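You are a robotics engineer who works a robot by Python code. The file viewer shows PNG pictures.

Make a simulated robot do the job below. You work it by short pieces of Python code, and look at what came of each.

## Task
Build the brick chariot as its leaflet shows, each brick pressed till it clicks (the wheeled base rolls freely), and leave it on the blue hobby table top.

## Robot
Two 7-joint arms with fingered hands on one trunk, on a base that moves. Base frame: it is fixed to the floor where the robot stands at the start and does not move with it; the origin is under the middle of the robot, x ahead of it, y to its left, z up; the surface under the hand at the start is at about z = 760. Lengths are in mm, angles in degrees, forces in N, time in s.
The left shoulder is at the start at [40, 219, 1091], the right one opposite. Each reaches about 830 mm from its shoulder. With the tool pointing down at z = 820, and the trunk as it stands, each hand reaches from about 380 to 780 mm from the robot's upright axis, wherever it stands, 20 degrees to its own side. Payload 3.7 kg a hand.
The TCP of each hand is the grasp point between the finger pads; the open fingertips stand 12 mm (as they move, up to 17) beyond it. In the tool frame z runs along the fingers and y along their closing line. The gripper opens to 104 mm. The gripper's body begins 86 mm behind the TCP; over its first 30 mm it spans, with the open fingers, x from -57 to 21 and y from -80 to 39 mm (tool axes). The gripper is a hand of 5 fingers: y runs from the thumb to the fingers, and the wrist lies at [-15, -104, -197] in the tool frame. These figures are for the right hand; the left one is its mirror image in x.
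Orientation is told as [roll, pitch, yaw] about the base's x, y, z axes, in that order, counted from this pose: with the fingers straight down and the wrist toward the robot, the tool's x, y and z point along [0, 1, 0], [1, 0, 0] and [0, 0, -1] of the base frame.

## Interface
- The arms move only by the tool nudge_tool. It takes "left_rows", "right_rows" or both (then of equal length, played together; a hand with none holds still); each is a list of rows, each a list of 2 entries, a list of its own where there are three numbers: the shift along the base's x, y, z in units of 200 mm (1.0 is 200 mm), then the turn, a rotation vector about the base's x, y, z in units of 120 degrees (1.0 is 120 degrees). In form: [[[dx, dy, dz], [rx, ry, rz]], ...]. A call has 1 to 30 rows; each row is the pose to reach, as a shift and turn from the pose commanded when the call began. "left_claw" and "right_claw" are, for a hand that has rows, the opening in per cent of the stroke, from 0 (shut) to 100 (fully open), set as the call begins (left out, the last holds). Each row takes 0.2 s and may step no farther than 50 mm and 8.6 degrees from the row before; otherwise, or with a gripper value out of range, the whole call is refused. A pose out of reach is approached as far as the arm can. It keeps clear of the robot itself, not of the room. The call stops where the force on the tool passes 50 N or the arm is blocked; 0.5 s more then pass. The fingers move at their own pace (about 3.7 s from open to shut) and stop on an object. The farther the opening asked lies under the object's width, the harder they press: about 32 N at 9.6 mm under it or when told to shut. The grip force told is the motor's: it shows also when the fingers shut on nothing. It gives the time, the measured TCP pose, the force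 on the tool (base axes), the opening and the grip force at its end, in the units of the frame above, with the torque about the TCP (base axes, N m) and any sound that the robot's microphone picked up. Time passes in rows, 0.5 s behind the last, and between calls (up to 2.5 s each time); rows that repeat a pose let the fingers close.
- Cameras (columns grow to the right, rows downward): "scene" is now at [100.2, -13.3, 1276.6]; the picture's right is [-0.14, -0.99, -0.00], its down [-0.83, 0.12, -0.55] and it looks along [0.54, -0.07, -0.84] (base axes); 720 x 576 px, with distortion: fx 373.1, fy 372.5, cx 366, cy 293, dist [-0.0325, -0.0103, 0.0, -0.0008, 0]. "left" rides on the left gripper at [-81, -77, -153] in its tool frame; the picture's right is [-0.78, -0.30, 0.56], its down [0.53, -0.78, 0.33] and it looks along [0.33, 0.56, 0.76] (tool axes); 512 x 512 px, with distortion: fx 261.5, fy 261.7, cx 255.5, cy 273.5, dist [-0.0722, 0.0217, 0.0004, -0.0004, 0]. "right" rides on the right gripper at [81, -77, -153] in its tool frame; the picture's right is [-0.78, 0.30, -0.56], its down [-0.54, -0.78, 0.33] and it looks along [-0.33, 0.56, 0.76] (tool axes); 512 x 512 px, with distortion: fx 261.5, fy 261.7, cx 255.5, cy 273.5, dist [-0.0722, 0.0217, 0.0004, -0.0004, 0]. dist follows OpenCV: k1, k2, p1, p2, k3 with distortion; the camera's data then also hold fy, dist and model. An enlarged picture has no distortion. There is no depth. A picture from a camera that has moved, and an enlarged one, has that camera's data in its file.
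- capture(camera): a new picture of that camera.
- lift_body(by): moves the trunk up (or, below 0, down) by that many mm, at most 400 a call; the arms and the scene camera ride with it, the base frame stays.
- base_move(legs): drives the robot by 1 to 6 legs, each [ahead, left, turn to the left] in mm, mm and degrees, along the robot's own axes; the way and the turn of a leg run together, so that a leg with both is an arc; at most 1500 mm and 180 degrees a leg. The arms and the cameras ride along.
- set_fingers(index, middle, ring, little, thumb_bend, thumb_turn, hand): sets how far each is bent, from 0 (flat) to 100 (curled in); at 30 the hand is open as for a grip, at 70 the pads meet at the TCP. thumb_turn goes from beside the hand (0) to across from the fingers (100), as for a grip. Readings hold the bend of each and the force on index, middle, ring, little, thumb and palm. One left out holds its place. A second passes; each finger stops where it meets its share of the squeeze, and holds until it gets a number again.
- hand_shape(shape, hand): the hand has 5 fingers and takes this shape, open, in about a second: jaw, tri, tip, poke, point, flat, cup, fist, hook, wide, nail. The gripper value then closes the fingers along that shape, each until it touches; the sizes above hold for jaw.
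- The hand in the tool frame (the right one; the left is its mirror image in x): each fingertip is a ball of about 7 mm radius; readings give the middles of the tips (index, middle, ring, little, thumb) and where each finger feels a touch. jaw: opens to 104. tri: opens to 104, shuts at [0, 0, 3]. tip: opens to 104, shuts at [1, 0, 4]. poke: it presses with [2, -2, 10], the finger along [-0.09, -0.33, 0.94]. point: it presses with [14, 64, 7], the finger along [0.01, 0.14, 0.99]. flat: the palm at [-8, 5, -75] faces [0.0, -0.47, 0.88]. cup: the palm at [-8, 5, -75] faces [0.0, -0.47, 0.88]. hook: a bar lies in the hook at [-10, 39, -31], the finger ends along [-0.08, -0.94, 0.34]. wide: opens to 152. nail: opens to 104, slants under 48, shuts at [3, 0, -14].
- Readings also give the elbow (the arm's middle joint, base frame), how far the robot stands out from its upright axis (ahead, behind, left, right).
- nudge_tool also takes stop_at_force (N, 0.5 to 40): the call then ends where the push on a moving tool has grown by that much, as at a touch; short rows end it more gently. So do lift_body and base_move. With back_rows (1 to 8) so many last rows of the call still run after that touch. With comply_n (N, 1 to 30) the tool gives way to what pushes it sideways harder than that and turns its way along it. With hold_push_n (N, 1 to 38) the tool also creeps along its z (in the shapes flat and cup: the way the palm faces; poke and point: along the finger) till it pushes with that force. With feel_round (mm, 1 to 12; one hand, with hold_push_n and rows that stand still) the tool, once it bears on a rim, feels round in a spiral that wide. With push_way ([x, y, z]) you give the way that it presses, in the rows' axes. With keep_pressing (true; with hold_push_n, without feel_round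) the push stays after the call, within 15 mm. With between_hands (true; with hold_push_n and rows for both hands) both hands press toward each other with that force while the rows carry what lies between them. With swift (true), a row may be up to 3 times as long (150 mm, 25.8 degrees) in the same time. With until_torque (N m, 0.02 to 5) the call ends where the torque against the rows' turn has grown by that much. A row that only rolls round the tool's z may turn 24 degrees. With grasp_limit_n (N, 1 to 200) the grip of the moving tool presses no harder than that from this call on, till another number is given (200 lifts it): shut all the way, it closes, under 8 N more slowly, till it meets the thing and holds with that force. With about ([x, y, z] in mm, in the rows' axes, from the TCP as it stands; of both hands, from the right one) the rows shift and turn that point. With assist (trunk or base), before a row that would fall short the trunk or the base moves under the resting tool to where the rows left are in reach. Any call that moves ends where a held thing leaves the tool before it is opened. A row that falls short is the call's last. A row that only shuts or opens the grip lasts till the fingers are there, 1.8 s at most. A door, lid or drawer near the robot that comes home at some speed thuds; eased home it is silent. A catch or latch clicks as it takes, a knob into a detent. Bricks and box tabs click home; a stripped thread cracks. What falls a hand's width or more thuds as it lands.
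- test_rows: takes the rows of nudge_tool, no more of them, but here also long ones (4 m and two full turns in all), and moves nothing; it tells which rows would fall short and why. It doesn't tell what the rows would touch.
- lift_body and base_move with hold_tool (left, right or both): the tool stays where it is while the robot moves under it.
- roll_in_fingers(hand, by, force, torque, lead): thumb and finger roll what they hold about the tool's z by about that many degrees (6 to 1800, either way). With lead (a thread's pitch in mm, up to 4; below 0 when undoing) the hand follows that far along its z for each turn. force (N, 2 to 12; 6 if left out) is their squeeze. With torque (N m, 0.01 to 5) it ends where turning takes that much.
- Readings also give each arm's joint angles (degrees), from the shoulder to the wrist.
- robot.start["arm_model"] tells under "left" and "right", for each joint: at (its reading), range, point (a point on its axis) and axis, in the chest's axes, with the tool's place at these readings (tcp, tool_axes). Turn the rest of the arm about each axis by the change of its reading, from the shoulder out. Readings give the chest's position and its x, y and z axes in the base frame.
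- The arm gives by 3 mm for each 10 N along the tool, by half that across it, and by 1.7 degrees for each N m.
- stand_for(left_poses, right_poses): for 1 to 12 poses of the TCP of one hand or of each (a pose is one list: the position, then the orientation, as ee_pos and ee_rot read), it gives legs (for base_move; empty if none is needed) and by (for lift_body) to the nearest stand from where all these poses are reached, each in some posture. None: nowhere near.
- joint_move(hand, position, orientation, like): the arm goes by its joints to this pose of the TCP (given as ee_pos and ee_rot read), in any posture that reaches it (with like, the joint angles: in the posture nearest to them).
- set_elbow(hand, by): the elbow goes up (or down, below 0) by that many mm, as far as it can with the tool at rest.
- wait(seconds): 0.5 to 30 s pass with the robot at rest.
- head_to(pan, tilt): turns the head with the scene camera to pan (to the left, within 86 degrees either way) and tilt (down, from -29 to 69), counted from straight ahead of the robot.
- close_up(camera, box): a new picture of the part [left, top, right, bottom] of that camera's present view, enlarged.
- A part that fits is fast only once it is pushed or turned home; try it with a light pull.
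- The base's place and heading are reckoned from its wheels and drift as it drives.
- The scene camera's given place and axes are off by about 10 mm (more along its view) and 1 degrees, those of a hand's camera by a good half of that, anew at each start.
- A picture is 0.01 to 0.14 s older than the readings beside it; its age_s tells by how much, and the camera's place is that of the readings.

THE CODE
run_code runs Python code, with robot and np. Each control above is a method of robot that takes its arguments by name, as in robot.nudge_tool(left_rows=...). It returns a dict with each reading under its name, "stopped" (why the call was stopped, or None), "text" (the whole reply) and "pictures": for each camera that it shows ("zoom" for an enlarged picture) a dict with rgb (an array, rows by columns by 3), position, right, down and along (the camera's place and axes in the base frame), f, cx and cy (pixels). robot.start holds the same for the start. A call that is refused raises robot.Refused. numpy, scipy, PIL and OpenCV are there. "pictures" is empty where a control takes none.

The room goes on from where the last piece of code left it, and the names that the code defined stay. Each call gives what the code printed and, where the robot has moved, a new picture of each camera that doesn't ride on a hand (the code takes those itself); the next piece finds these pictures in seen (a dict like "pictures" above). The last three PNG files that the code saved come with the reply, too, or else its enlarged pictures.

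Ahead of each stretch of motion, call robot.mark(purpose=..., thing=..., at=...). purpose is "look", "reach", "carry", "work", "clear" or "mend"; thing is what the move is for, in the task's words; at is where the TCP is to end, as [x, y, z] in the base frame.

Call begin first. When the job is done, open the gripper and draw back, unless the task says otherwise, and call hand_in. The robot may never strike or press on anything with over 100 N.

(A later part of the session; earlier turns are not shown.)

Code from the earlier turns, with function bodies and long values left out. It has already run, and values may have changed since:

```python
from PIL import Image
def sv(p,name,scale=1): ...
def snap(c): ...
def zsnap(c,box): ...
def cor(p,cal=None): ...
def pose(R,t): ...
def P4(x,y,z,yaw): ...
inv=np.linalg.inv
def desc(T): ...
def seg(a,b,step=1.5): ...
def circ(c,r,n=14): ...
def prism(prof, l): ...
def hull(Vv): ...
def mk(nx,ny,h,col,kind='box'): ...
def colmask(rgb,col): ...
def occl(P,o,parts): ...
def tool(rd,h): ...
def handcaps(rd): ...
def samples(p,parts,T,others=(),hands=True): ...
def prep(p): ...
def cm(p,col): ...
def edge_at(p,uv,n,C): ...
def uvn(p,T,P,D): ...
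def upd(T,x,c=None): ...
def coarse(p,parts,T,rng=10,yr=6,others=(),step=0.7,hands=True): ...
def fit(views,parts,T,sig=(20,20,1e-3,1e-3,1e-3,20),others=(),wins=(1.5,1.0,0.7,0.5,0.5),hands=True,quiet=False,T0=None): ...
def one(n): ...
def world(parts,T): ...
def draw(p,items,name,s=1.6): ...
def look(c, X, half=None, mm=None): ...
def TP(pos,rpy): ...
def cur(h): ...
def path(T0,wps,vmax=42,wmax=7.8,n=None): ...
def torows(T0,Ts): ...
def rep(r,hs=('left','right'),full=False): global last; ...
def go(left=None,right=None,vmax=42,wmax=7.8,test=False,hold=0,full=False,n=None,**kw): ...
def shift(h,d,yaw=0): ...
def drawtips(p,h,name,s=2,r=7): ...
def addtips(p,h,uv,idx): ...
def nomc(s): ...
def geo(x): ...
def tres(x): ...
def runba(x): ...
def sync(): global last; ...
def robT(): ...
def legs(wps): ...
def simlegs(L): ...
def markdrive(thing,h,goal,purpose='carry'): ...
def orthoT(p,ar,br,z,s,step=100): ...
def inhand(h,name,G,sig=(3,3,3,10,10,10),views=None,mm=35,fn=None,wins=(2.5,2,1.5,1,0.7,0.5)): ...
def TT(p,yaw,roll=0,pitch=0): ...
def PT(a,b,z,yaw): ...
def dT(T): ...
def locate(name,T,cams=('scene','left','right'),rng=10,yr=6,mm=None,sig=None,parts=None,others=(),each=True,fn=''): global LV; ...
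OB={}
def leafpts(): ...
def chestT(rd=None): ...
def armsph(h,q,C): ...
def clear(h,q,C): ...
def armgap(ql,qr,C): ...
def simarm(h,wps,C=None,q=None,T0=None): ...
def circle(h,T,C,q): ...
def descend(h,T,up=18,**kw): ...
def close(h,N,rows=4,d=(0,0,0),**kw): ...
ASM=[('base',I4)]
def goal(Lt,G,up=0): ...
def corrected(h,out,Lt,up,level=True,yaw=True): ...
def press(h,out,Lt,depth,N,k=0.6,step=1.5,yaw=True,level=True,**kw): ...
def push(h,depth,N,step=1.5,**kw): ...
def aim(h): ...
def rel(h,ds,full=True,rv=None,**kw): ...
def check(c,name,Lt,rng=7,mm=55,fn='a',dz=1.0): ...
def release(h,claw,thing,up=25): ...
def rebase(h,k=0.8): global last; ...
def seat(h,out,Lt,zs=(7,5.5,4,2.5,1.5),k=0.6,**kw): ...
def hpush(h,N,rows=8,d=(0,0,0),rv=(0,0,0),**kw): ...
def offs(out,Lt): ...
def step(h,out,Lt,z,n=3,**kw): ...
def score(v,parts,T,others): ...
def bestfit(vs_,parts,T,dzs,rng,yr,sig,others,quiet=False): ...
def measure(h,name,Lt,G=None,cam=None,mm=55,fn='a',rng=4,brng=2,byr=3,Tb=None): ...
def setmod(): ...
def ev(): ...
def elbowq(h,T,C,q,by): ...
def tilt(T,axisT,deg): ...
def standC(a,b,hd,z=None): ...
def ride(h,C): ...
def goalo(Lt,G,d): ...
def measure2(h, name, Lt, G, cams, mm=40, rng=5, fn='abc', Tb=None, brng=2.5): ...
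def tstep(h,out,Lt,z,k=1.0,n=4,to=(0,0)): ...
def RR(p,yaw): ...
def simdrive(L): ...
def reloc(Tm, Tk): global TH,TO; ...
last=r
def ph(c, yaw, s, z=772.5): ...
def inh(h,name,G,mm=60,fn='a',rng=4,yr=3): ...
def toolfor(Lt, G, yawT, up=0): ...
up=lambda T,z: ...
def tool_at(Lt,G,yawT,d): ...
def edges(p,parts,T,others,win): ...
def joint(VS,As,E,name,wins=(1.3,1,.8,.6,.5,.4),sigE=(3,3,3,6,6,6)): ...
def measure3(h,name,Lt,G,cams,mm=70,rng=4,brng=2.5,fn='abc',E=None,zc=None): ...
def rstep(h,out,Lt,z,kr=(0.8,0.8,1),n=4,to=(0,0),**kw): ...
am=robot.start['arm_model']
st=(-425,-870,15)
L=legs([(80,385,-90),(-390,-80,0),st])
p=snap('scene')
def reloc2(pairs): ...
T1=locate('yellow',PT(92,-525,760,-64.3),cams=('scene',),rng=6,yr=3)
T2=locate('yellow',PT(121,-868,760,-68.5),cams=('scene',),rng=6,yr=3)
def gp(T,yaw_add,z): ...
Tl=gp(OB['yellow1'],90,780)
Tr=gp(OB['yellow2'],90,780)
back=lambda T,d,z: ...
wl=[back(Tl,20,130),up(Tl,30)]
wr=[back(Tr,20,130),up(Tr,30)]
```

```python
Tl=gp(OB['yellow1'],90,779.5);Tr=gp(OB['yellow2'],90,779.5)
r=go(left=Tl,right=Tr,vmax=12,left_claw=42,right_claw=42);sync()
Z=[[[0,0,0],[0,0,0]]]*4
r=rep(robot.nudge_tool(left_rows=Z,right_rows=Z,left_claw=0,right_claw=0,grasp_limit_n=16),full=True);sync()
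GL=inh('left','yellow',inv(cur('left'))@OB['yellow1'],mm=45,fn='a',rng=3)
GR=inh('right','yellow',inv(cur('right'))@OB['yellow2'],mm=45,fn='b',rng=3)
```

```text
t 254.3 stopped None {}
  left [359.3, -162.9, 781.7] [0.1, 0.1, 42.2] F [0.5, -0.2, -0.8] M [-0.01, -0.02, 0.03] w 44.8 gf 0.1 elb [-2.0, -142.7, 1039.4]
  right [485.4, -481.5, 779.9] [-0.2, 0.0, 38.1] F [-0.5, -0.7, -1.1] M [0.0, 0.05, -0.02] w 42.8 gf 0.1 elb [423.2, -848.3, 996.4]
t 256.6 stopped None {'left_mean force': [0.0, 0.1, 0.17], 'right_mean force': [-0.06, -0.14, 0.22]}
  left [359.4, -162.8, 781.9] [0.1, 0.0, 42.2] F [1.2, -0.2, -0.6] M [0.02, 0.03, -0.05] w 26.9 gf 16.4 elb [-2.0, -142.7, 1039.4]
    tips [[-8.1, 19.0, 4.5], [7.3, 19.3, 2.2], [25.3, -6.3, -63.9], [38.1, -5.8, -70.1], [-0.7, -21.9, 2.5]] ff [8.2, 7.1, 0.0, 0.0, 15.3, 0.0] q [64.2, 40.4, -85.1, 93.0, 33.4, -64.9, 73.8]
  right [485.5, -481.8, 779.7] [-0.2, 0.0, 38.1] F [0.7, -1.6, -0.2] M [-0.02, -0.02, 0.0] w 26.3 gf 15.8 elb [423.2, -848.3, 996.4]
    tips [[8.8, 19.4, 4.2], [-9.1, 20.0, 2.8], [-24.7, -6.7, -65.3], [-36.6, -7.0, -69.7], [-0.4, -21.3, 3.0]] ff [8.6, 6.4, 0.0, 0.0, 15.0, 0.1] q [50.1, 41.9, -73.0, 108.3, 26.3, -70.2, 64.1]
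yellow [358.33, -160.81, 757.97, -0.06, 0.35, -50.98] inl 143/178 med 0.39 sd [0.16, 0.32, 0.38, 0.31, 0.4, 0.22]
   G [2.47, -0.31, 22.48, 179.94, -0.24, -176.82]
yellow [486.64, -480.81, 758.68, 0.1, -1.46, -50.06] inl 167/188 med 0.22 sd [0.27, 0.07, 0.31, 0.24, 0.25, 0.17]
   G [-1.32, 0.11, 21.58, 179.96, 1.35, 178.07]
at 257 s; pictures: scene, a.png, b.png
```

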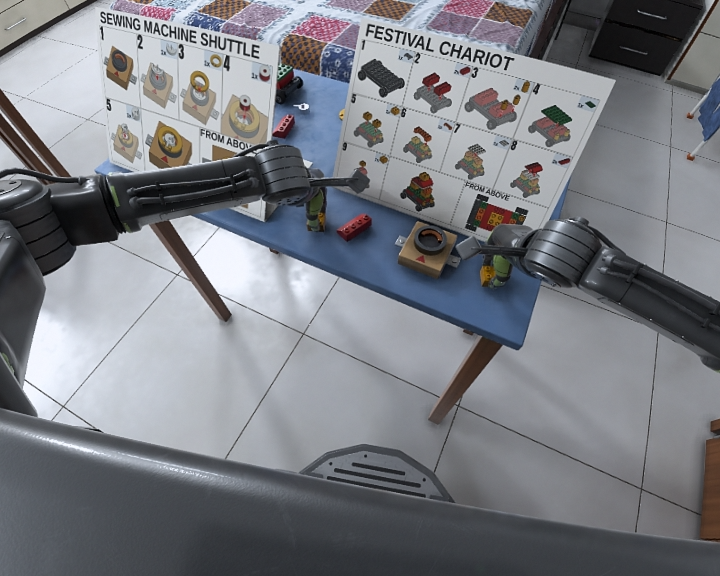

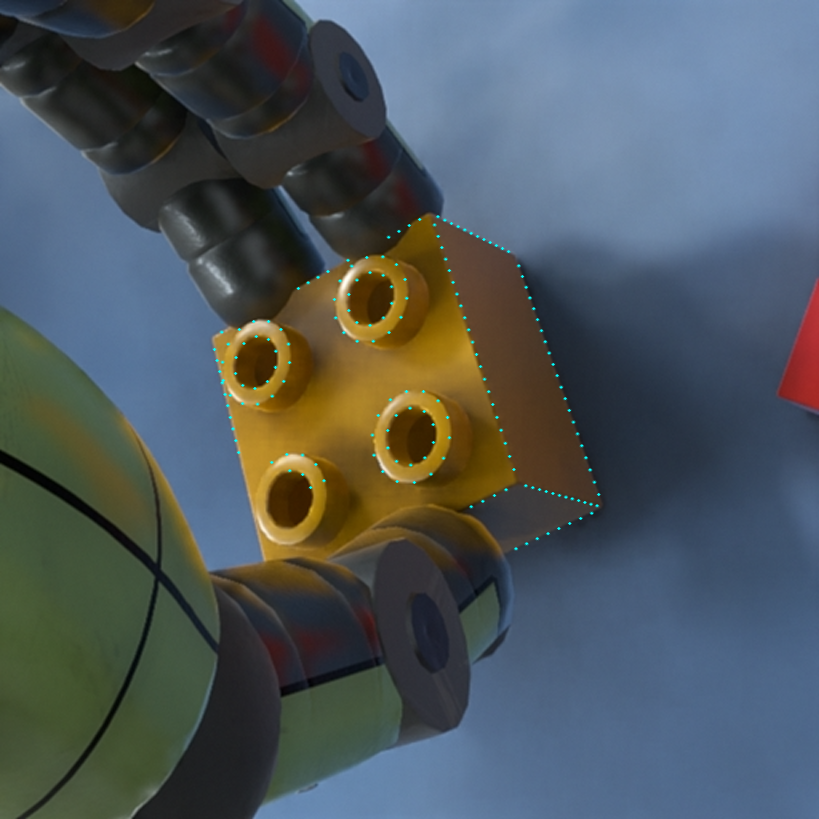

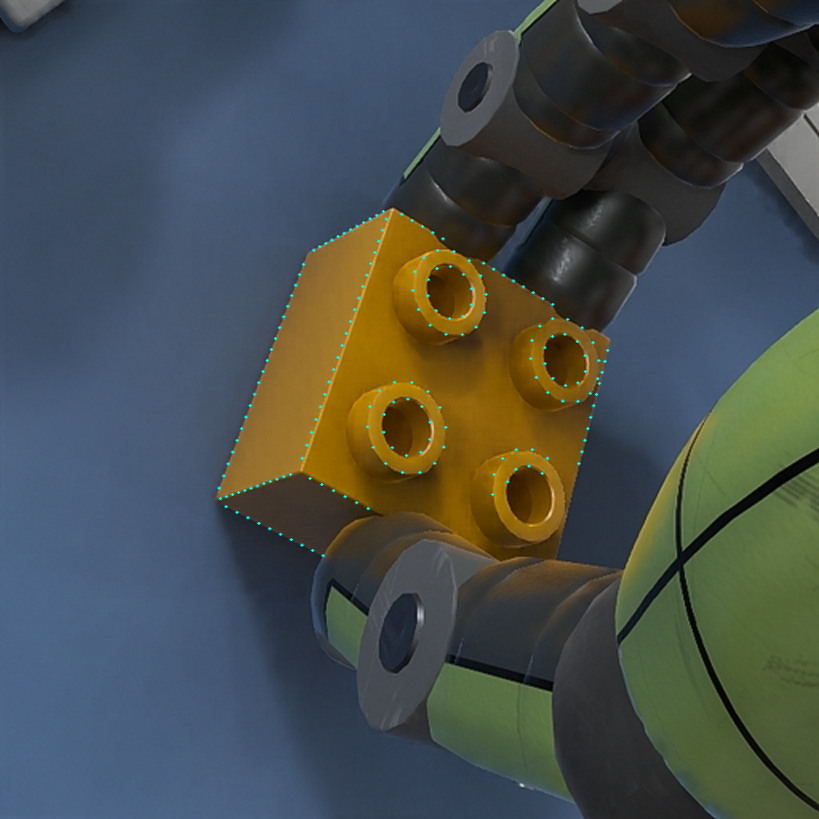

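```python
print(last['left_touch'],last['right_touch'])
robot.mark(purpose='mend',thing='two yellow 2x2 bricks',at=(cur('left')[:3,3]-[0,0,3]).round(1).tolist())
rw=lambda ds:[[(np.array(d,float)/200).tolist(),[0,0,0]] for d in ds]
xl=cur('left')[:3,0]
r=rep(robot.nudge_tool(left_rows=rw([(0,0,0),(0,0,0),xl*.7+(0,0,-1.5),xl*1.2+(0,0,-2.8)]),right_rows=rw([(0,0,0),(0,0,0),(0,0,-.7),(0,0,-1.3)]),left_claw=34,right_claw=34))
r=rep(robot.nudge_tool(left_rows=Z[:3],right_rows=Z[:3],left_claw=0,right_claw=0,grasp_limit_n=16),full=True);sync()
GL=inh('left','yellow',inv(cur('left'))@OB['yellow1'],mm=45,fn='a',rng=3)
GR=inh('right','yellow',inv(cur('right'))@OB['yellow2'],mm=45,fn='b',rng=3);print(last['left_touch'],last['right_touch'])
```

```text
[[-7.9, 14.2, 3.1], [8.8, 14.9, 2.7], None, None, [0.6, -16.5, 2.3]] [[7.3, 16.3, 3.8], [-8.6, 14.8, 3.1], None, None, [0.1, -17.0, 2.9]]
t 258.5 stopped None {}
  left [358.5, -160.4, 777.6] [0.2, 0.1, 42.1] F [0.1, 1.0, -0.1] M [0.01, -0.04, 0.01] w 35.2 gf 0.1 elb [-5.6, -140.5, 1040.9]
  right [485.4, -480.2, 778.0] [-0.2, 0.0, 38.1] F [-0.3, -0.1, 0.3] M [0.01, 0.02, 0.01] w 35.3 gf 0.1 elb [422.7, -849.6, 995.7]
t 260.2 stopped None {'left_mean force': [0.18, -0.07, 0.13], 'right_mean force': [-0.04, -0.15, 0.03]}
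  left [358.4, -160.5, 777.7] [0.1, 0.0, 42.2] F [0.3, -0.8, 0.2] M [-0.01, -0.02, -0.03] w 26.0 gf 16.2 elb [-5.6, -140.5, 1040.9]
    tips [[-8.6, 20.5, 3.7], [7.9, 21.1, 4.4], [25.5, -6.0, -64.1], [36.4, -7.6, -68.3], [0.0, -21.0, 2.0]] ff [7.8, 7.3, 0.0, 0.0, 15.2, 0.1] q [63.8, 40.6, -85.2, 92.7, 33.2, -64.4, 73.8]
  right [485.4, -480.2, 778.0] [-0.1, 0.0, 38.1] F [0.4, 0.5, 0.5] M [0.0, 0.02, 0.03] w 25.0 gf 15.8 elb [422.7, -849.6, 995.7]
    tips [[7.6, 20.0, 5.0], [-8.9, 20.2, 3.8], [-23.8, -6.3, -63.9], [-35.8, -6.8, -68.5], [0.0, -21.3, 2.3]] ff [8.8, 6.6, 0.0, 0.0, 15.5, 0.0] q [50.0, 41.9, -73.0, 108.2, 26.2, -70.0, 64.1]
yellow [359.17, -160.72, 757.71, -0.28, -0.38, -51.16] inl 161/198 med 0.36 sd [0.12, 0.28, 0.34, 0.24, 0.32, 0.18]
   G [-0.05, 0.53, 19.53, 179.69, 0.58, -176.61]
yellow [486.9, -481.78, 757.89, 0.03, -1.37, -50.25] inl 179/192 med 0.23 sd [0.26, 0.07, 0.29, 0.22, 0.23, 0.15]
   G [-1.5, 0.65, 20.64, 179.94, 1.23, 178.28]
[[-9.0, 15.8, 4.3], [9.1, 16.3, 4.0], None, None, [-0.6, -15.7, 2.7]] [[8.6, 14.1, 3.8], [-10.0, 16.3, 4.3], None, None, [0.3, -16.5, 2.7]]
at 260 s; pictures: scene, a.png, b.png
```

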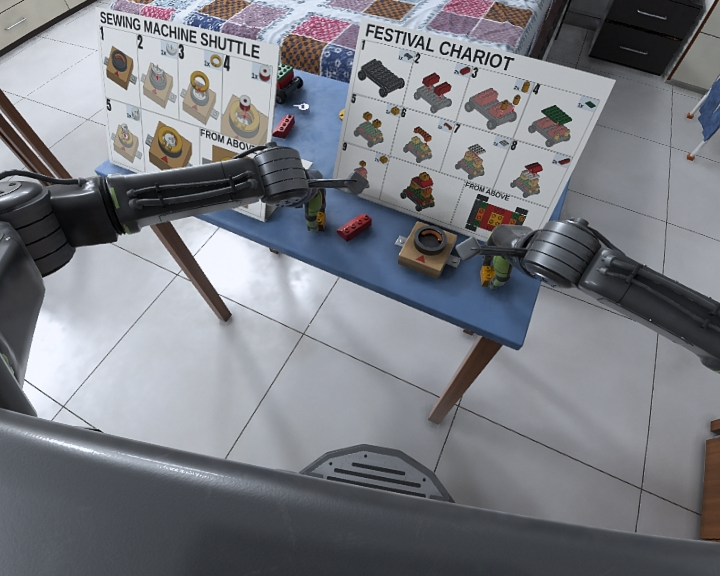

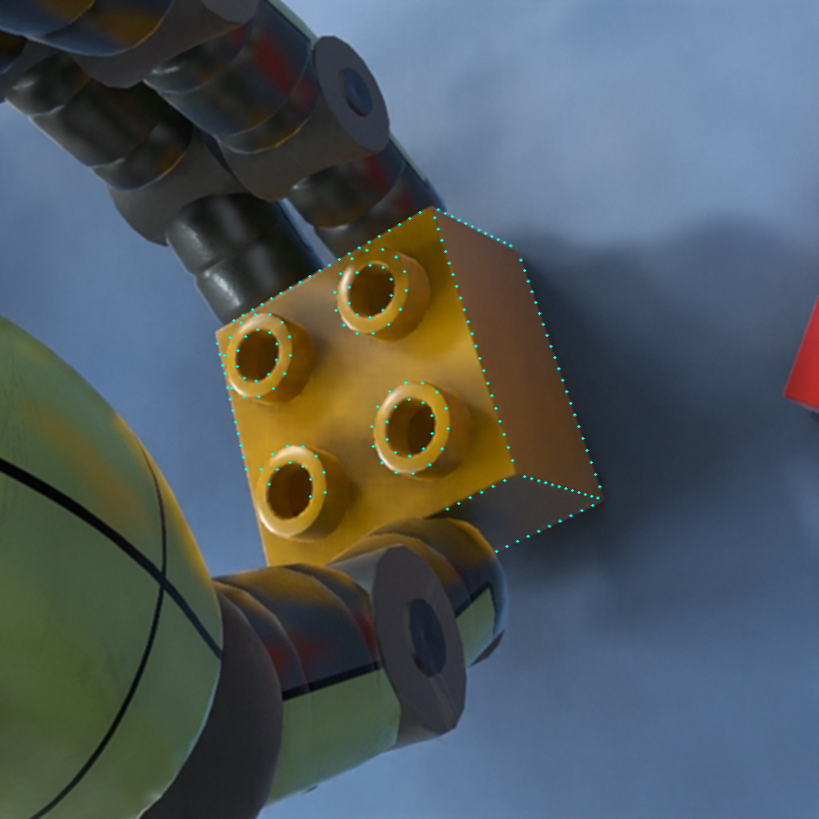

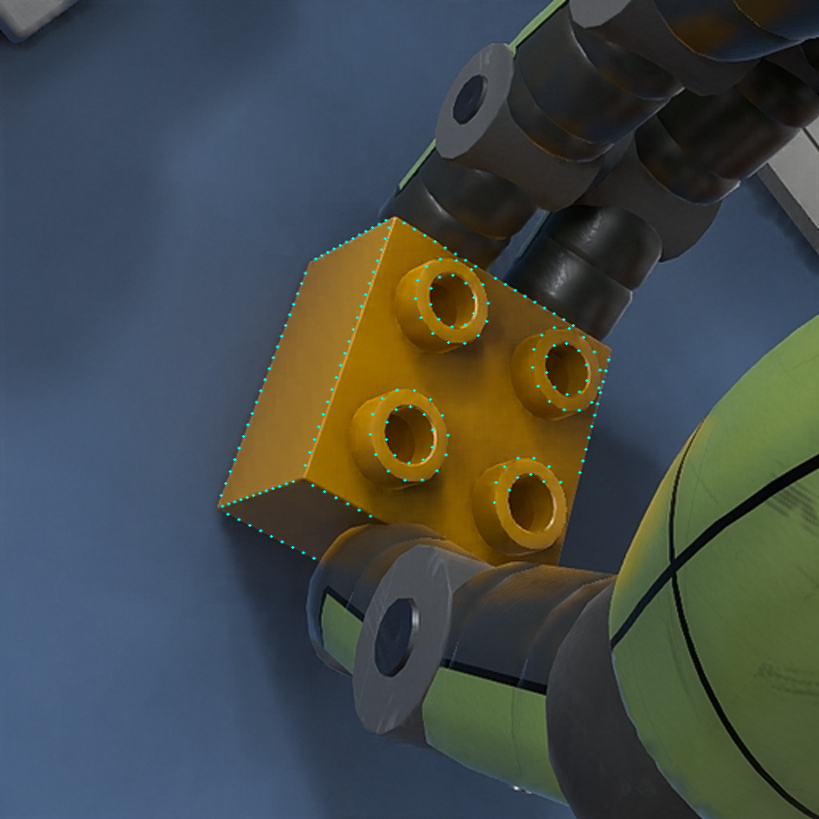

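```python
Cl=RR([410,190,1120],-35);Cr=RR([400,-190,1120],35)
wl=[up(cur('left'),25),back(cur('left'),25,130),Cl];wr=[up(cur('right'),25),back(cur('right'),25,130),Cr]
ql0=simarm('left',wl);qr0=simarm('right',wr)
robot.mark(purpose='carry',thing='two yellow 2x2 bricks',at=Cl[:3,3].round(1).tolist())
r=go(left=wl,right=wr);sync()
GL=inh('left','yellow',GL,mm=45,fn='a',rng=2);GR=inh('right','yellow',GR,mm=45,fn='b',rng=2)
L_yf=P4(32,0,35.6,180);L_yn=P4(-32,0,35.6,0);L_a=P4(0,0,54.8,0)
for st in [(535,393,-99),(540,370,-103),(545,350,-108)]:
    C=standC(*st);print(st)
    Tl=toolfor(L_yf,GL,179);Tr=toolfor(L_yn,GR,-1)
    ql=simarm('left',[up(Tl,60),up(Tl,-12)],C,T0=ride('left',C))
    qr=simarm('right',[TT((440,-155,950),-15),up(Tr,-12)],C,T0=ride('right',C))
    ql=simarm('left',[TT((390,-59,880),-109),TT((390,-59,779),-109)],C,q=ql,T0=Tl)
```

```text
left err 0 clear 28 elbowT [-338. -346. 1178.] q [ 96.  60. -62. 120.  93. -84.  27.]
right err 0 clear 37 elbowT [  -62. -1272.  1146.] q [ 84.  58. -45. 122.  90. -92.  28.]
t 263.3 stopped None {}
  left [237.8, -245.0, 1122.2] [-0.1, -0.1, -2.0] F [-1.1, -0.2, -0.2] M [-0.01, 0.02, -0.03] w 26.0 gf 15.9 elb [-98.0, -112.0, 1180.6]
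  right [440.0, -569.4, 1118.9] [0.2, 0.4, 68.1] F [0.0, -0.7, -0.2] M [0.0, -0.01, 0.02] w 25.0 gf 16.0 elb [448.7, -905.4, 1145.7]
yellow [238.7, -243.63, 1101.9, -0.67, -0.43, -95.01] inl 181/197 med 0.42 sd [0.24, 0.16, 0.35, 0.22, 0.31, 0.19]
   G [0.33, 0.66, 19.94, 179.34, 0.26, -176.86]
yellow [440.77, -570.14, 1097.48, -0.37, -1.32, -20.25] inl 154/190 med 0.32 sd [0.18, 0.12, 0.26, 0.23, 0.2, 0.15]
   G [-1.65, 0.66, 20.67, 179.9, 1.39, 178.17]
(535, 393, -99)
left err 5 clear 203 elbowT [ 650.   27. 1080.] q [ 75.  -6. -69.  12. 101. -66. -76.]
right err 0 clear 37 elbowT [ 242.  102. 1037.] q [ 67.   8. -62.  43.  92. -76. -73.]
left err 0 clear 136 elbowT [ 728.   31. 1022.] q [ 66.   8. -95.  91.  29. -75.  83.]
(540, 370, -103)
left err 0 clear 200 elbowT [ 722.  -18. 1054.] q [ 71.  11. -72.  42.  98. -63. -58.]
right err 0 clear 33 elbowT [ 235.  100. 1032.] q [ 66.   7. -63.  48.  92. -76. -71.]
left err 0 clear 136 elbowT [ 728.    0. 1009.] q [ 63.  12. -93.  97.  26. -81.  86.]
(545, 350, -108)
left err 0 clear 200 elbowT [ 760.  -54. 1046.] q [ 68.  23. -73.  60.  95. -59. -47.]
right err 0 clear 34 elbowT [ 238.  101. 1032.] q [ 66.   3. -65.  48.  92. -77. -71.]
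left err 0 clear 136 elbowT [724. -31. 996.] q [ 60.  16. -91. 103.  23. -87.  89.]
at 263 s; pictures: scene, a.png, b.png
```

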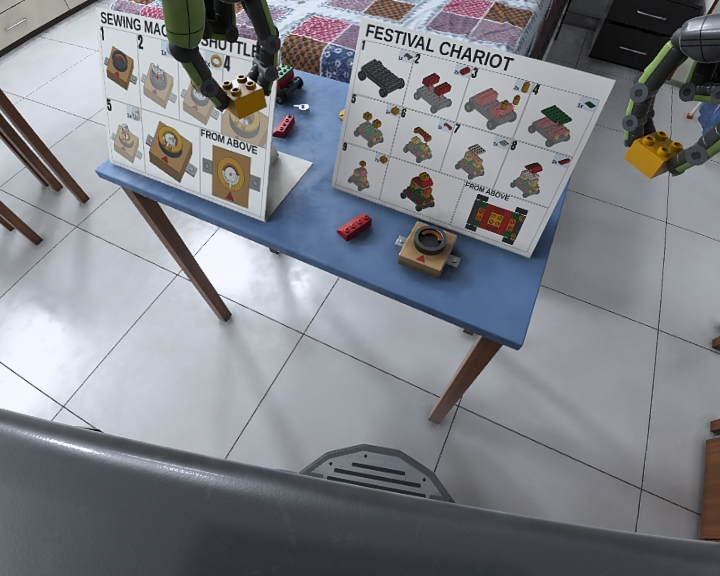

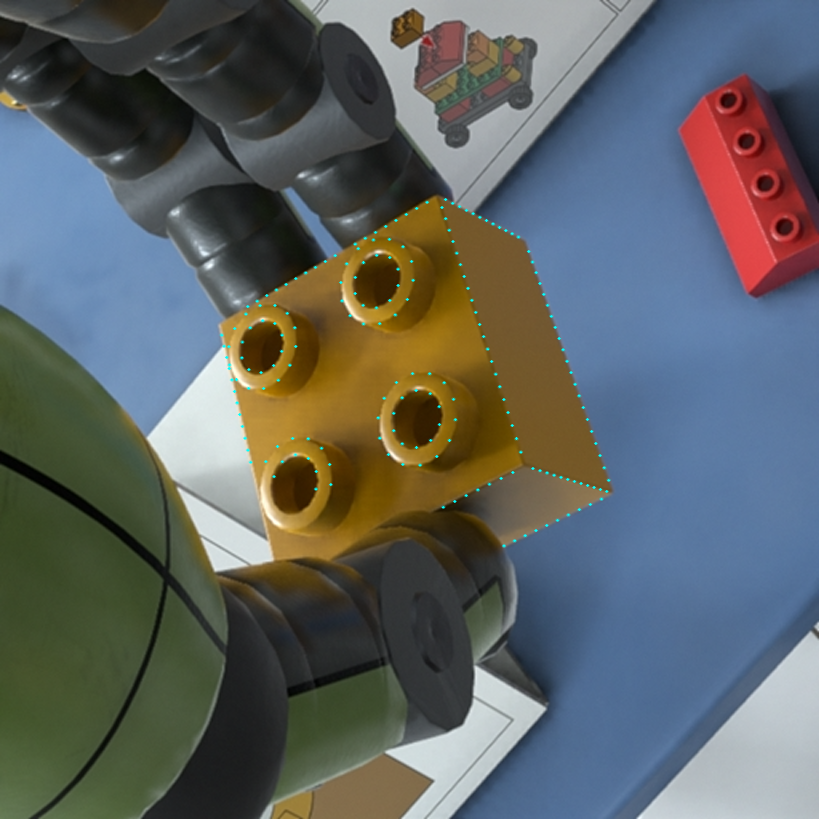

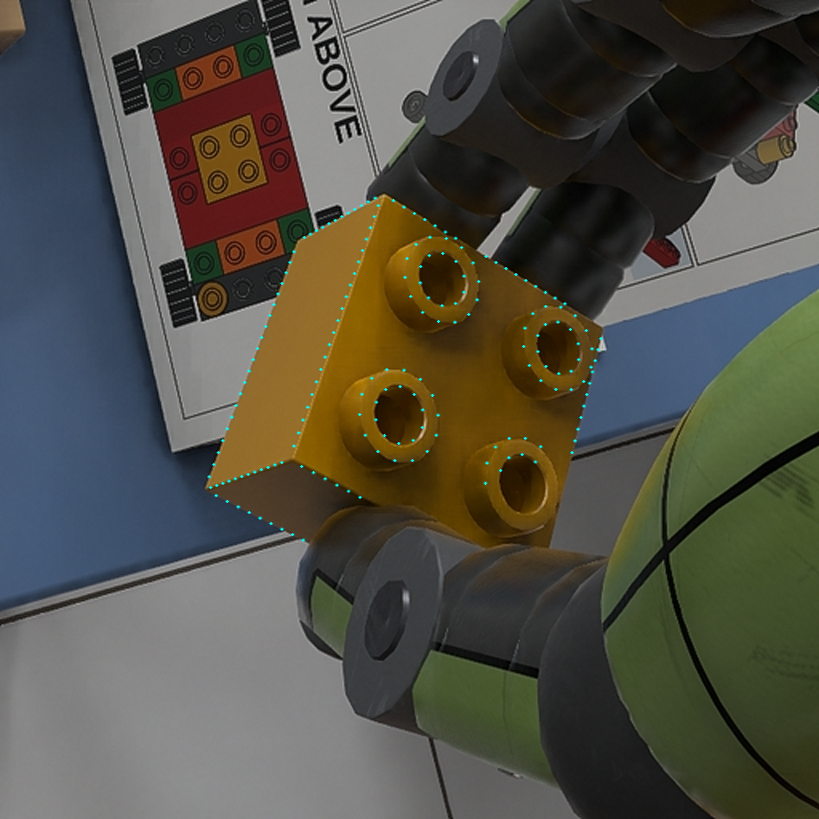

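```python
st=(545,355,-107)
L=legs([(-390,-80,0),(100,385,-90)]);simdrive(L)
markdrive('two yellow 2x2 bricks','left',st)
r=rep(robot.base_move(legs=L));sync();print(robT())
p=snap('scene');Image.fromarray(np.array(orthoT(cor(p),(250,600),(-400,40),760,2))).save('c.png')
Ta=locate('arch',OB['arch'],cams=('scene',),rng=24,yr=4.5,mm=120,fn='a')
```

```text
legs [[123.4, 784.5, -15.8], [19.6, 750.1, -90.0]] min to table legs [414. 445. 606. 923.] to top 350.0 a -425.0 101.0 b -852.0 385.0
arms clear 117 extent [ -442. -1235.] [591. 479.]
t 271.7 stopped None {'cut short': 'leg 2'}
  left [421.1, 398.9, 1121.5] [-0.2, 0.1, -107.0] F [-0.2, -0.2, 0.6] M [0.0, 0.03, -0.05] w 26.0 gf 15.6 elb [631.8, 690.2, 1181.1]
  right [52.1, 288.4, 1118.2] [0.0, 0.4, -37.1] F [0.0, 0.1, 0.1] M [-0.02, 0.03, 0.01] w 24.8 gf 15.8 elb [-278.9, 365.9, 1148.4]
[108.00014582 392.37949485 -88.95      ]
arch [529.61, 379.22, 760.0, -0.0, -0.0, -1.18] inl 461/525 med 0.33 sd [0.05, 0.05, 0.0, 0.0, 0.0, 0.08]
   in T [405.03, -68.94, 760.0, -0.0, -0.0, -18.73]
at 272 s; pictures: scene, c.png, a.png
```

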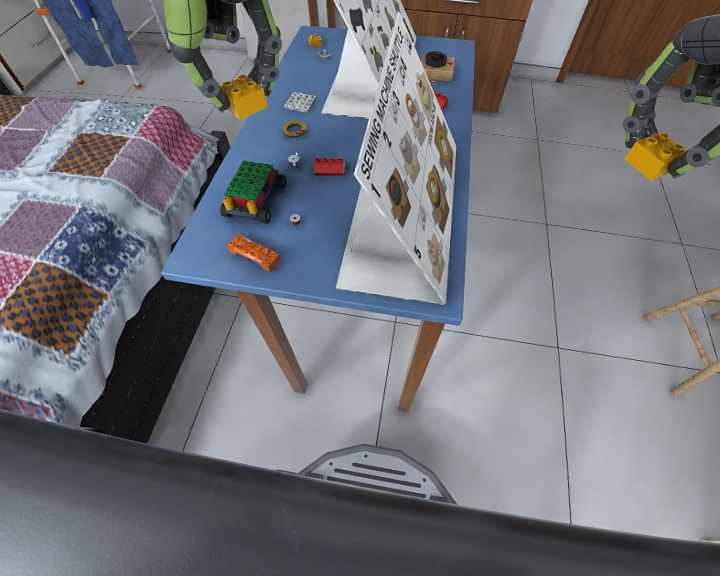

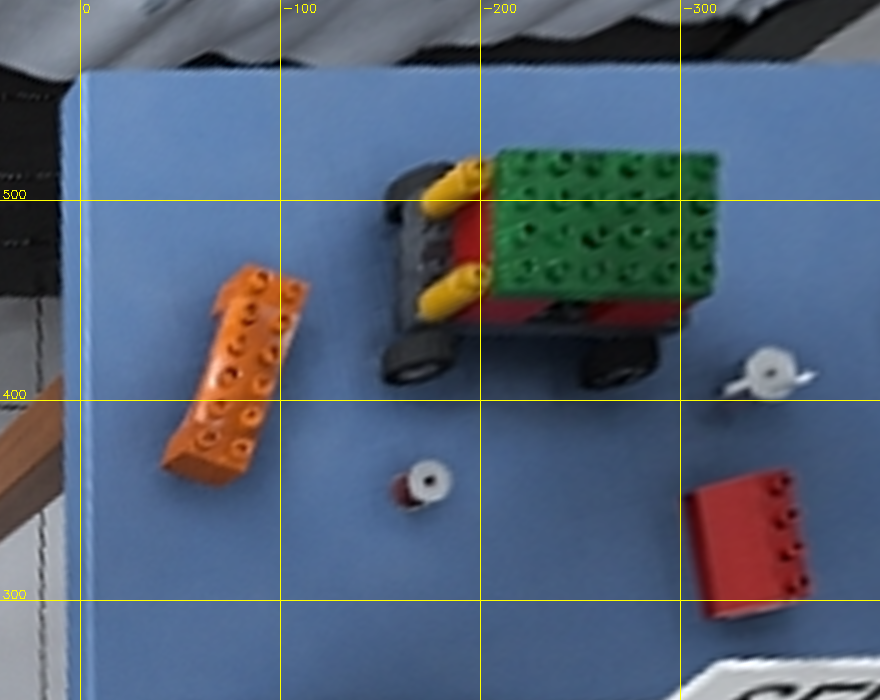

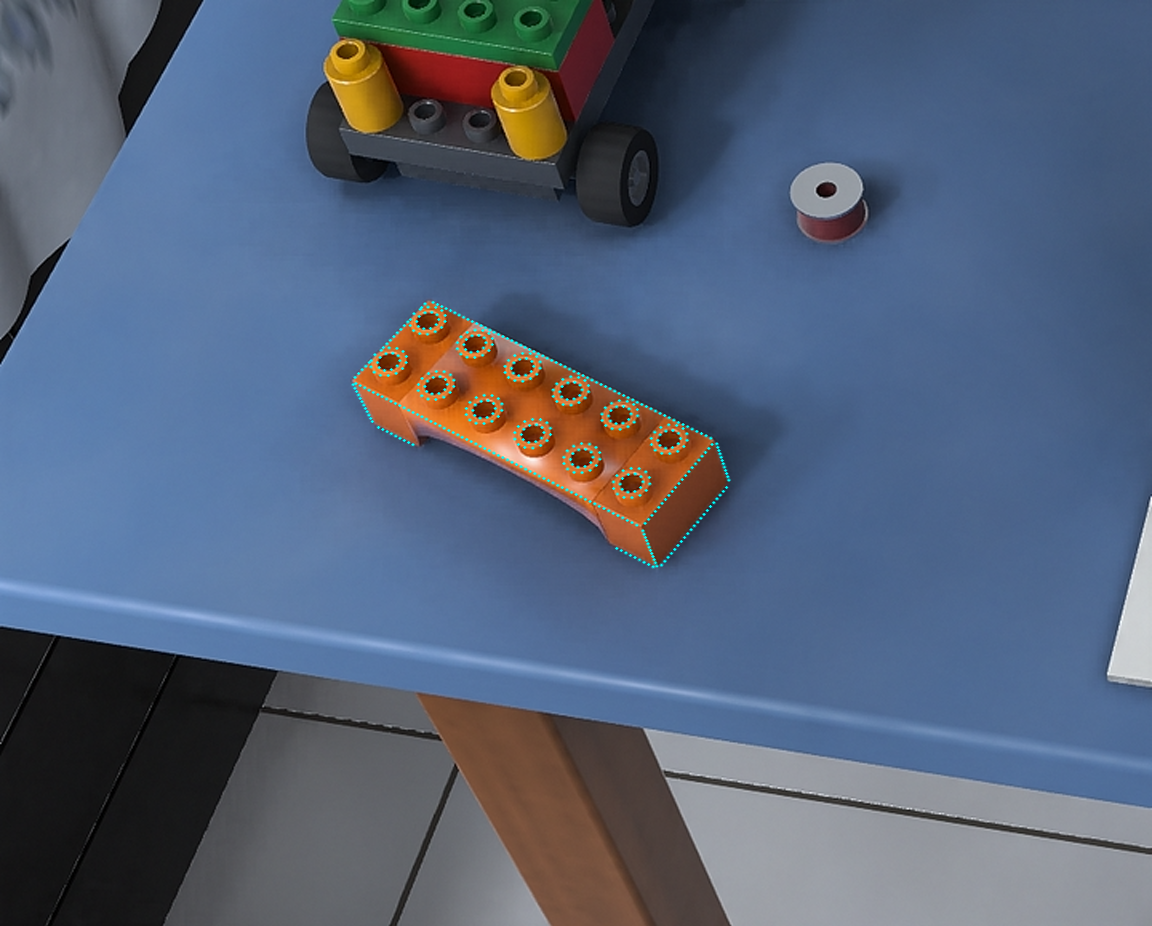

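```python
reloc(Ta,OB['arch'])
L=legs([st]);simdrive(L);markdrive('two yellow 2x2 bricks','left',st)
r=rep(robot.base_move(legs=L));sync();print(robT())
Tb=locate('base',OB['base'],cams=('scene',),rng=12,yr=3,mm=120,parts=ASM,fn='a')
reloc(Tb,OB['base'])
OB['arch']=locate('arch',OB['arch'],cams=('scene',),rng=4,yr=1.5,fn='b')
Tl=goal(L_yf,GL);print(dT(Tl),desc(inv(OB['base'])@toolfor(L_yf,GL,182)@GL),desc(inv(OB['base'])@toolfor(L_yn,GR,-3)@GR))
sv(snap('right'),'c.png',1.5)
```

```text
table frame [140.3 315.7   0. ] 17.9 robot [ 95.7 403.9 -89.3]
legs [[-15.3, 453.5, -17.7]] min to table legs [ 468. 1309.  414. 1258.] to top 355.0 a 107.0 545.0 b 355.0 405.0
arms clear 89 extent [-360. -123.] [953. 391.]
t 275.1 stopped None {}
  left [729.0, 404.8, 1121.0] [-0.1, 0.0, -125.0] F [-0.7, 0.2, 0.2] M [0.01, -0.01, 0.0] w 26.0 gf 16.0 elb [1023.0, 613.6, 1182.1]
  right [344.9, 413.4, 1117.7] [0.1, 0.5, -55.1] F [0.3, 0.0, 0.1] M [-0.02, -0.02, 0.0] w 25.0 gf 16.1 elb [55.6, 592.1, 1146.0]
[ 531.52663482  358.34927561 -107.5       ]
green [611.86, 261.56, 780.8, -0.0, 0.0, -73.66] inl 1275/1484 med 0.37 sd [0.03, 0.04, 0.0, 0.0, 0.0, 0.04]
   in T [432.04, -196.47, 780.8, -0.0, 0.0, -91.56]
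table frame [136.5 316.    0. ] 17.85 robot [ 534.8  357.4 -107.4]
arch [526.52, 379.22, 760.0, -0.0, -0.0, -1.2] inl 451/500 med 0.37 sd [0.03, 0.04, 0.0, 0.0, 0.0, 0.07]
   in T [390.66, -59.35, 760.0, -0.0, -0.0, -19.05]
[435.86, -229.05, 836.33, 179.33, -0.22, -88.37] [32.0, 0.0, 35.6, -0.66, -0.26, -179.63] [-32.0, 0.0, 35.6, -0.1, -1.39, 0.34]
at 275 s; pictures: scene, a.png, b.png, c.png
```

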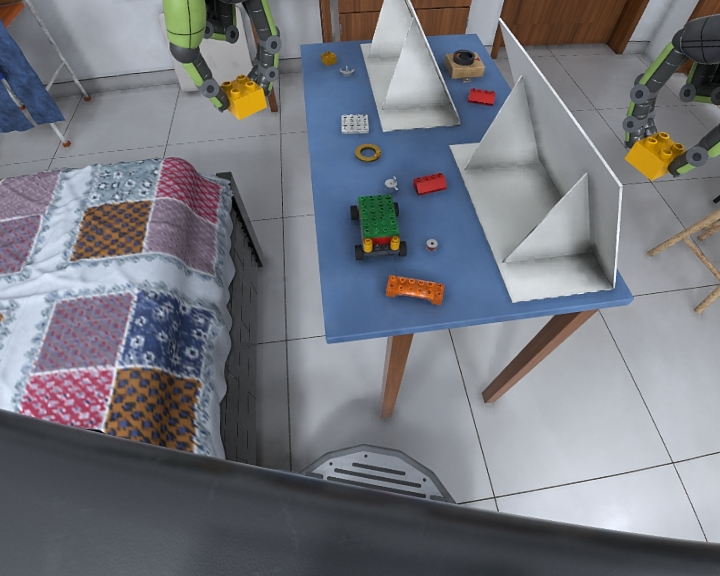

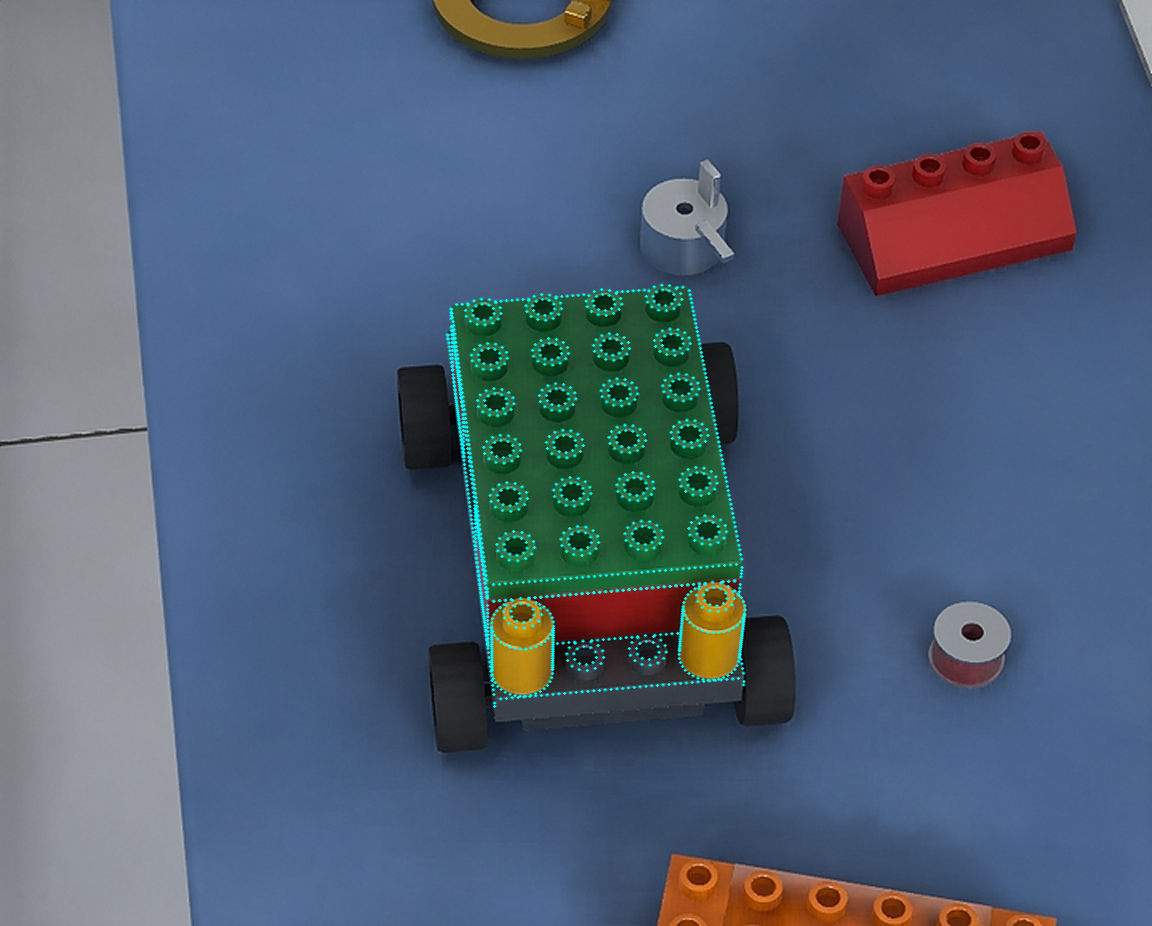

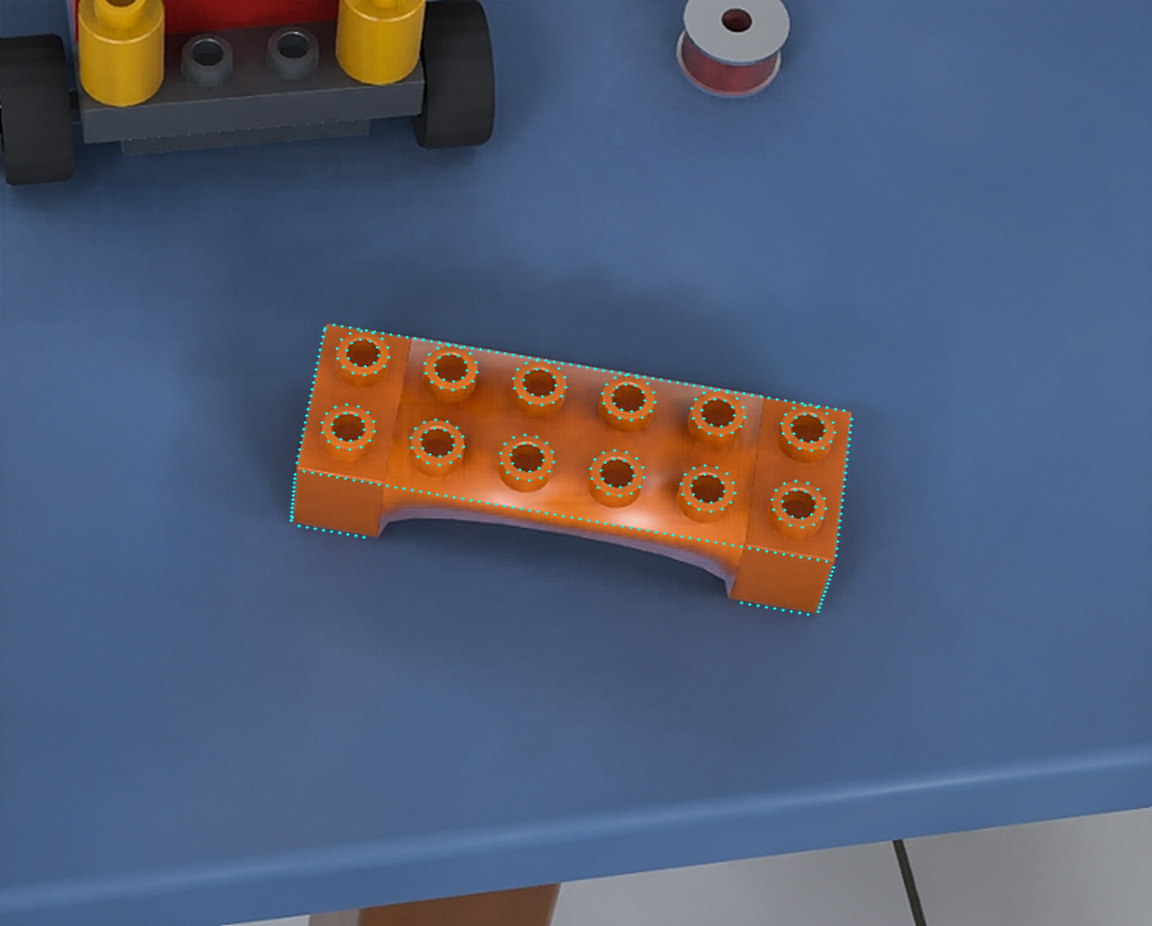

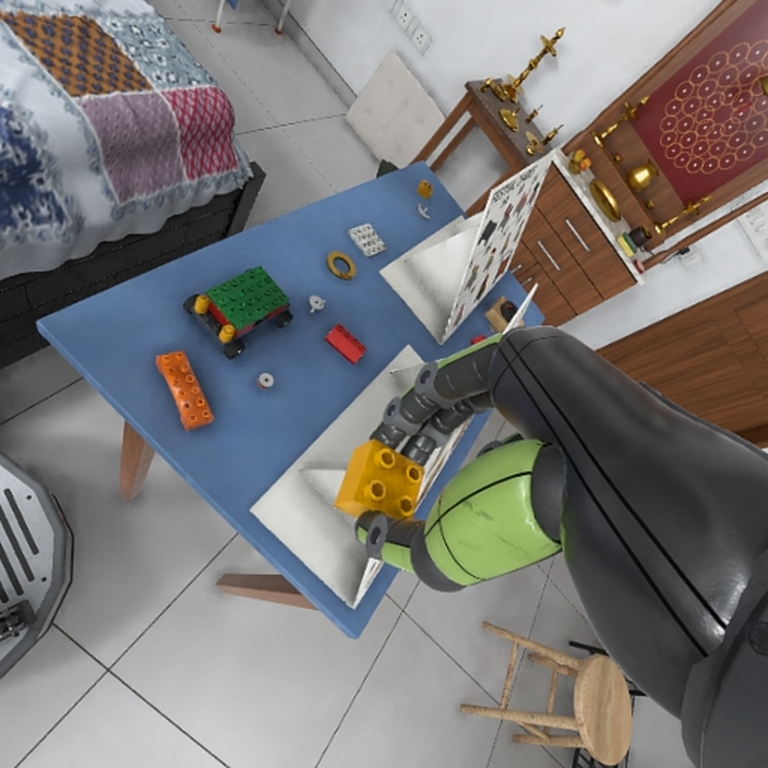

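```python
Tl=goal(L_yf,GL)
robot.mark(purpose='carry',thing='far yellow 2x2 brick',at=Tl[:3,3].round(1).tolist())
r=go(left=[up(Tl,60),up(Tl,9)],hold=1,vmax=38);sync()
GL,out=measure3('left','yellow',L_yf,GL,('left','right','scene'),mm=62,zc=38)
```

```text
t 278.3 stopped None {}
  left [621.7, 230.3, 845.9] [0.5, -0.4, -160.6] F [-1.1, -0.4, 0.3] M [-0.02, 0.04, -0.01] w 26.2 gf 16.3 elb [878.0, 502.8, 1055.3]
  single [-0.27, 0.27, 9.74, -0.74, -1.01, -0.16]
   try [-0.43, 0.46, 10.05, -0.65, -0.96, -0.19] score 9.299 med 0.37
   try [-0.43, 0.46, 10.04, -0.65, -0.96, -0.19] score 9.299 med 0.37
   try [-0.42, 0.45, 10.04, -0.65, -0.96, -0.19] score 9.300 med 0.37
>> offset [-0.42, 0.45, 10.04, -0.65, -0.96, -0.19] sd [0.09, 0.07, 0.1, 0.2, 0.18, 0.15]
   bases [[436.5, -197.1, 780.48, 0.13, -0.04, -91.54], [437.02, -198.56, 778.82, -0.0, -0.24, -91.49], [435.68, -198.81, 779.38, -0.03, -0.03, -91.51]]
   G [-0.35, -0.32, 18.7, -179.9, -0.73, -176.73]
at 278 s; pictures: scene, a.png, b.png, c.png
```

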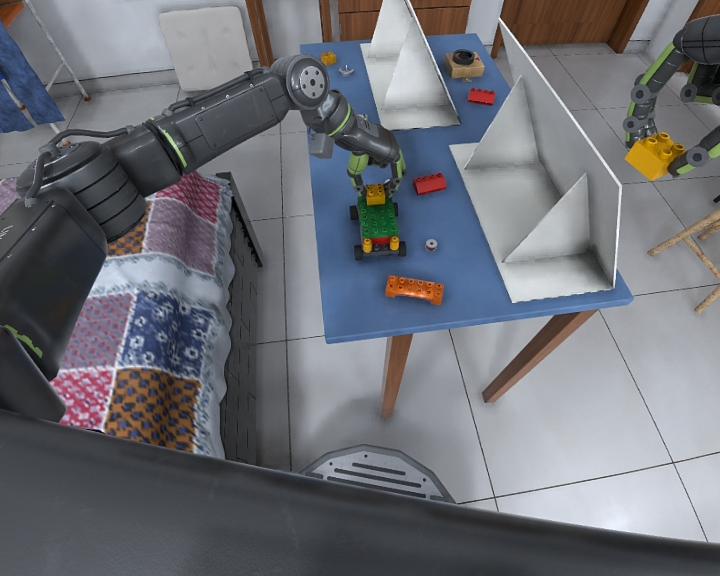

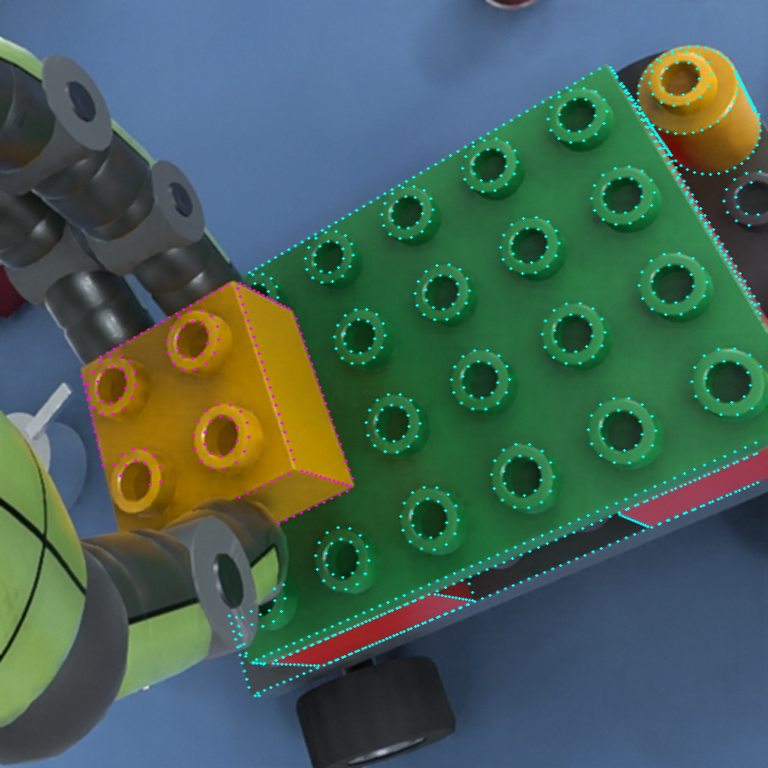

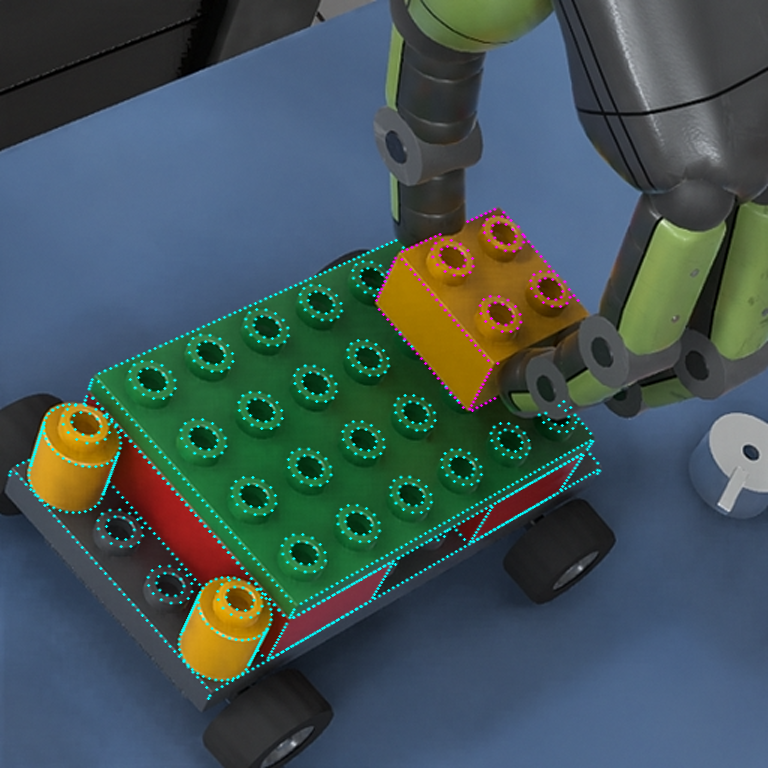

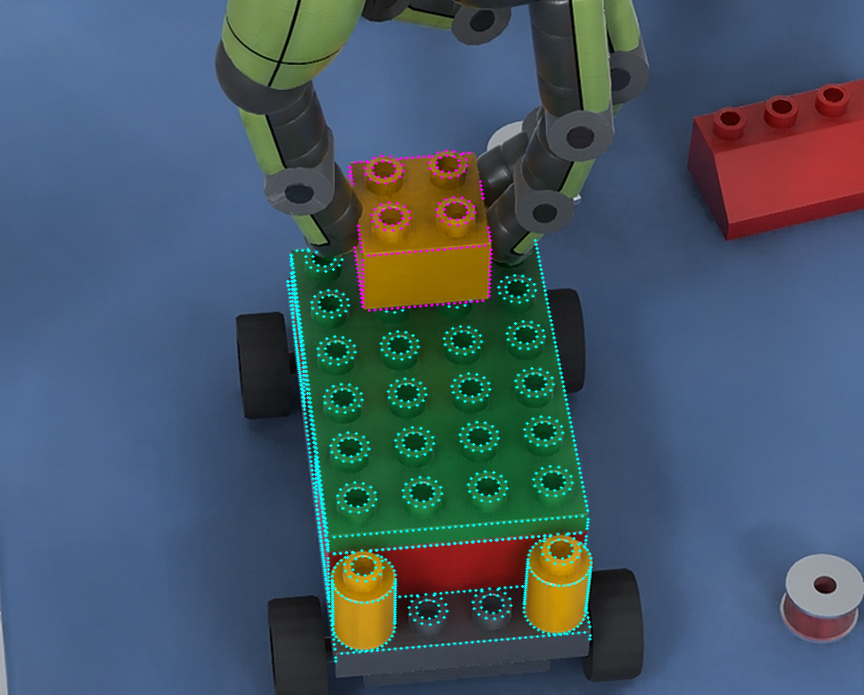

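```python
rstep('left',out,L_yf,5.2,kr=(0.6,0.6,0),n=5)
GL,out=measure3('left','yellow',L_yf,GL,('left','right','scene'),mm=62,zc=38,fn='a')
```

```text
t 279.4 stopped None {}
  left [621.6, 230.9, 839.5] [-0.2, -0.3, -160.6] F [1.0, -0.3, -1.7] M [0.0, -0.04, -0.01] w 26.2 gf 15.6 elb [877.1, 504.0, 1053.3]
  single [-0.09, 0.45, 5.43, -0.73, -0.39, -0.18]
   try [-0.3, 0.71, 5.96, -0.62, -0.42, -0.17] score 9.252 med 0.38
   try [-0.3, 0.7, 5.95, -0.62, -0.42, -0.17] score 9.252 med 0.38
   try [-0.29, 0.7, 5.95, -0.62, -0.42, -0.17] score 9.252 med 0.38
>> offset [-0.29, 0.7, 5.95, -0.62, -0.42, -0.17] sd [0.09, 0.08, 0.1, 0.21, 0.19, 0.16]
   bases [[435.61, -197.83, 781.33, 0.02, -0.13, -91.51], [436.94, -198.59, 778.71, -0.01, -0.23, -91.49], [435.66, -198.49, 779.58, 0.0, -0.02, -91.54]]
   G [-0.39, -0.35, 18.56, -179.85, -0.72, -176.76]
at 279 s; pictures: scene, a.png
```

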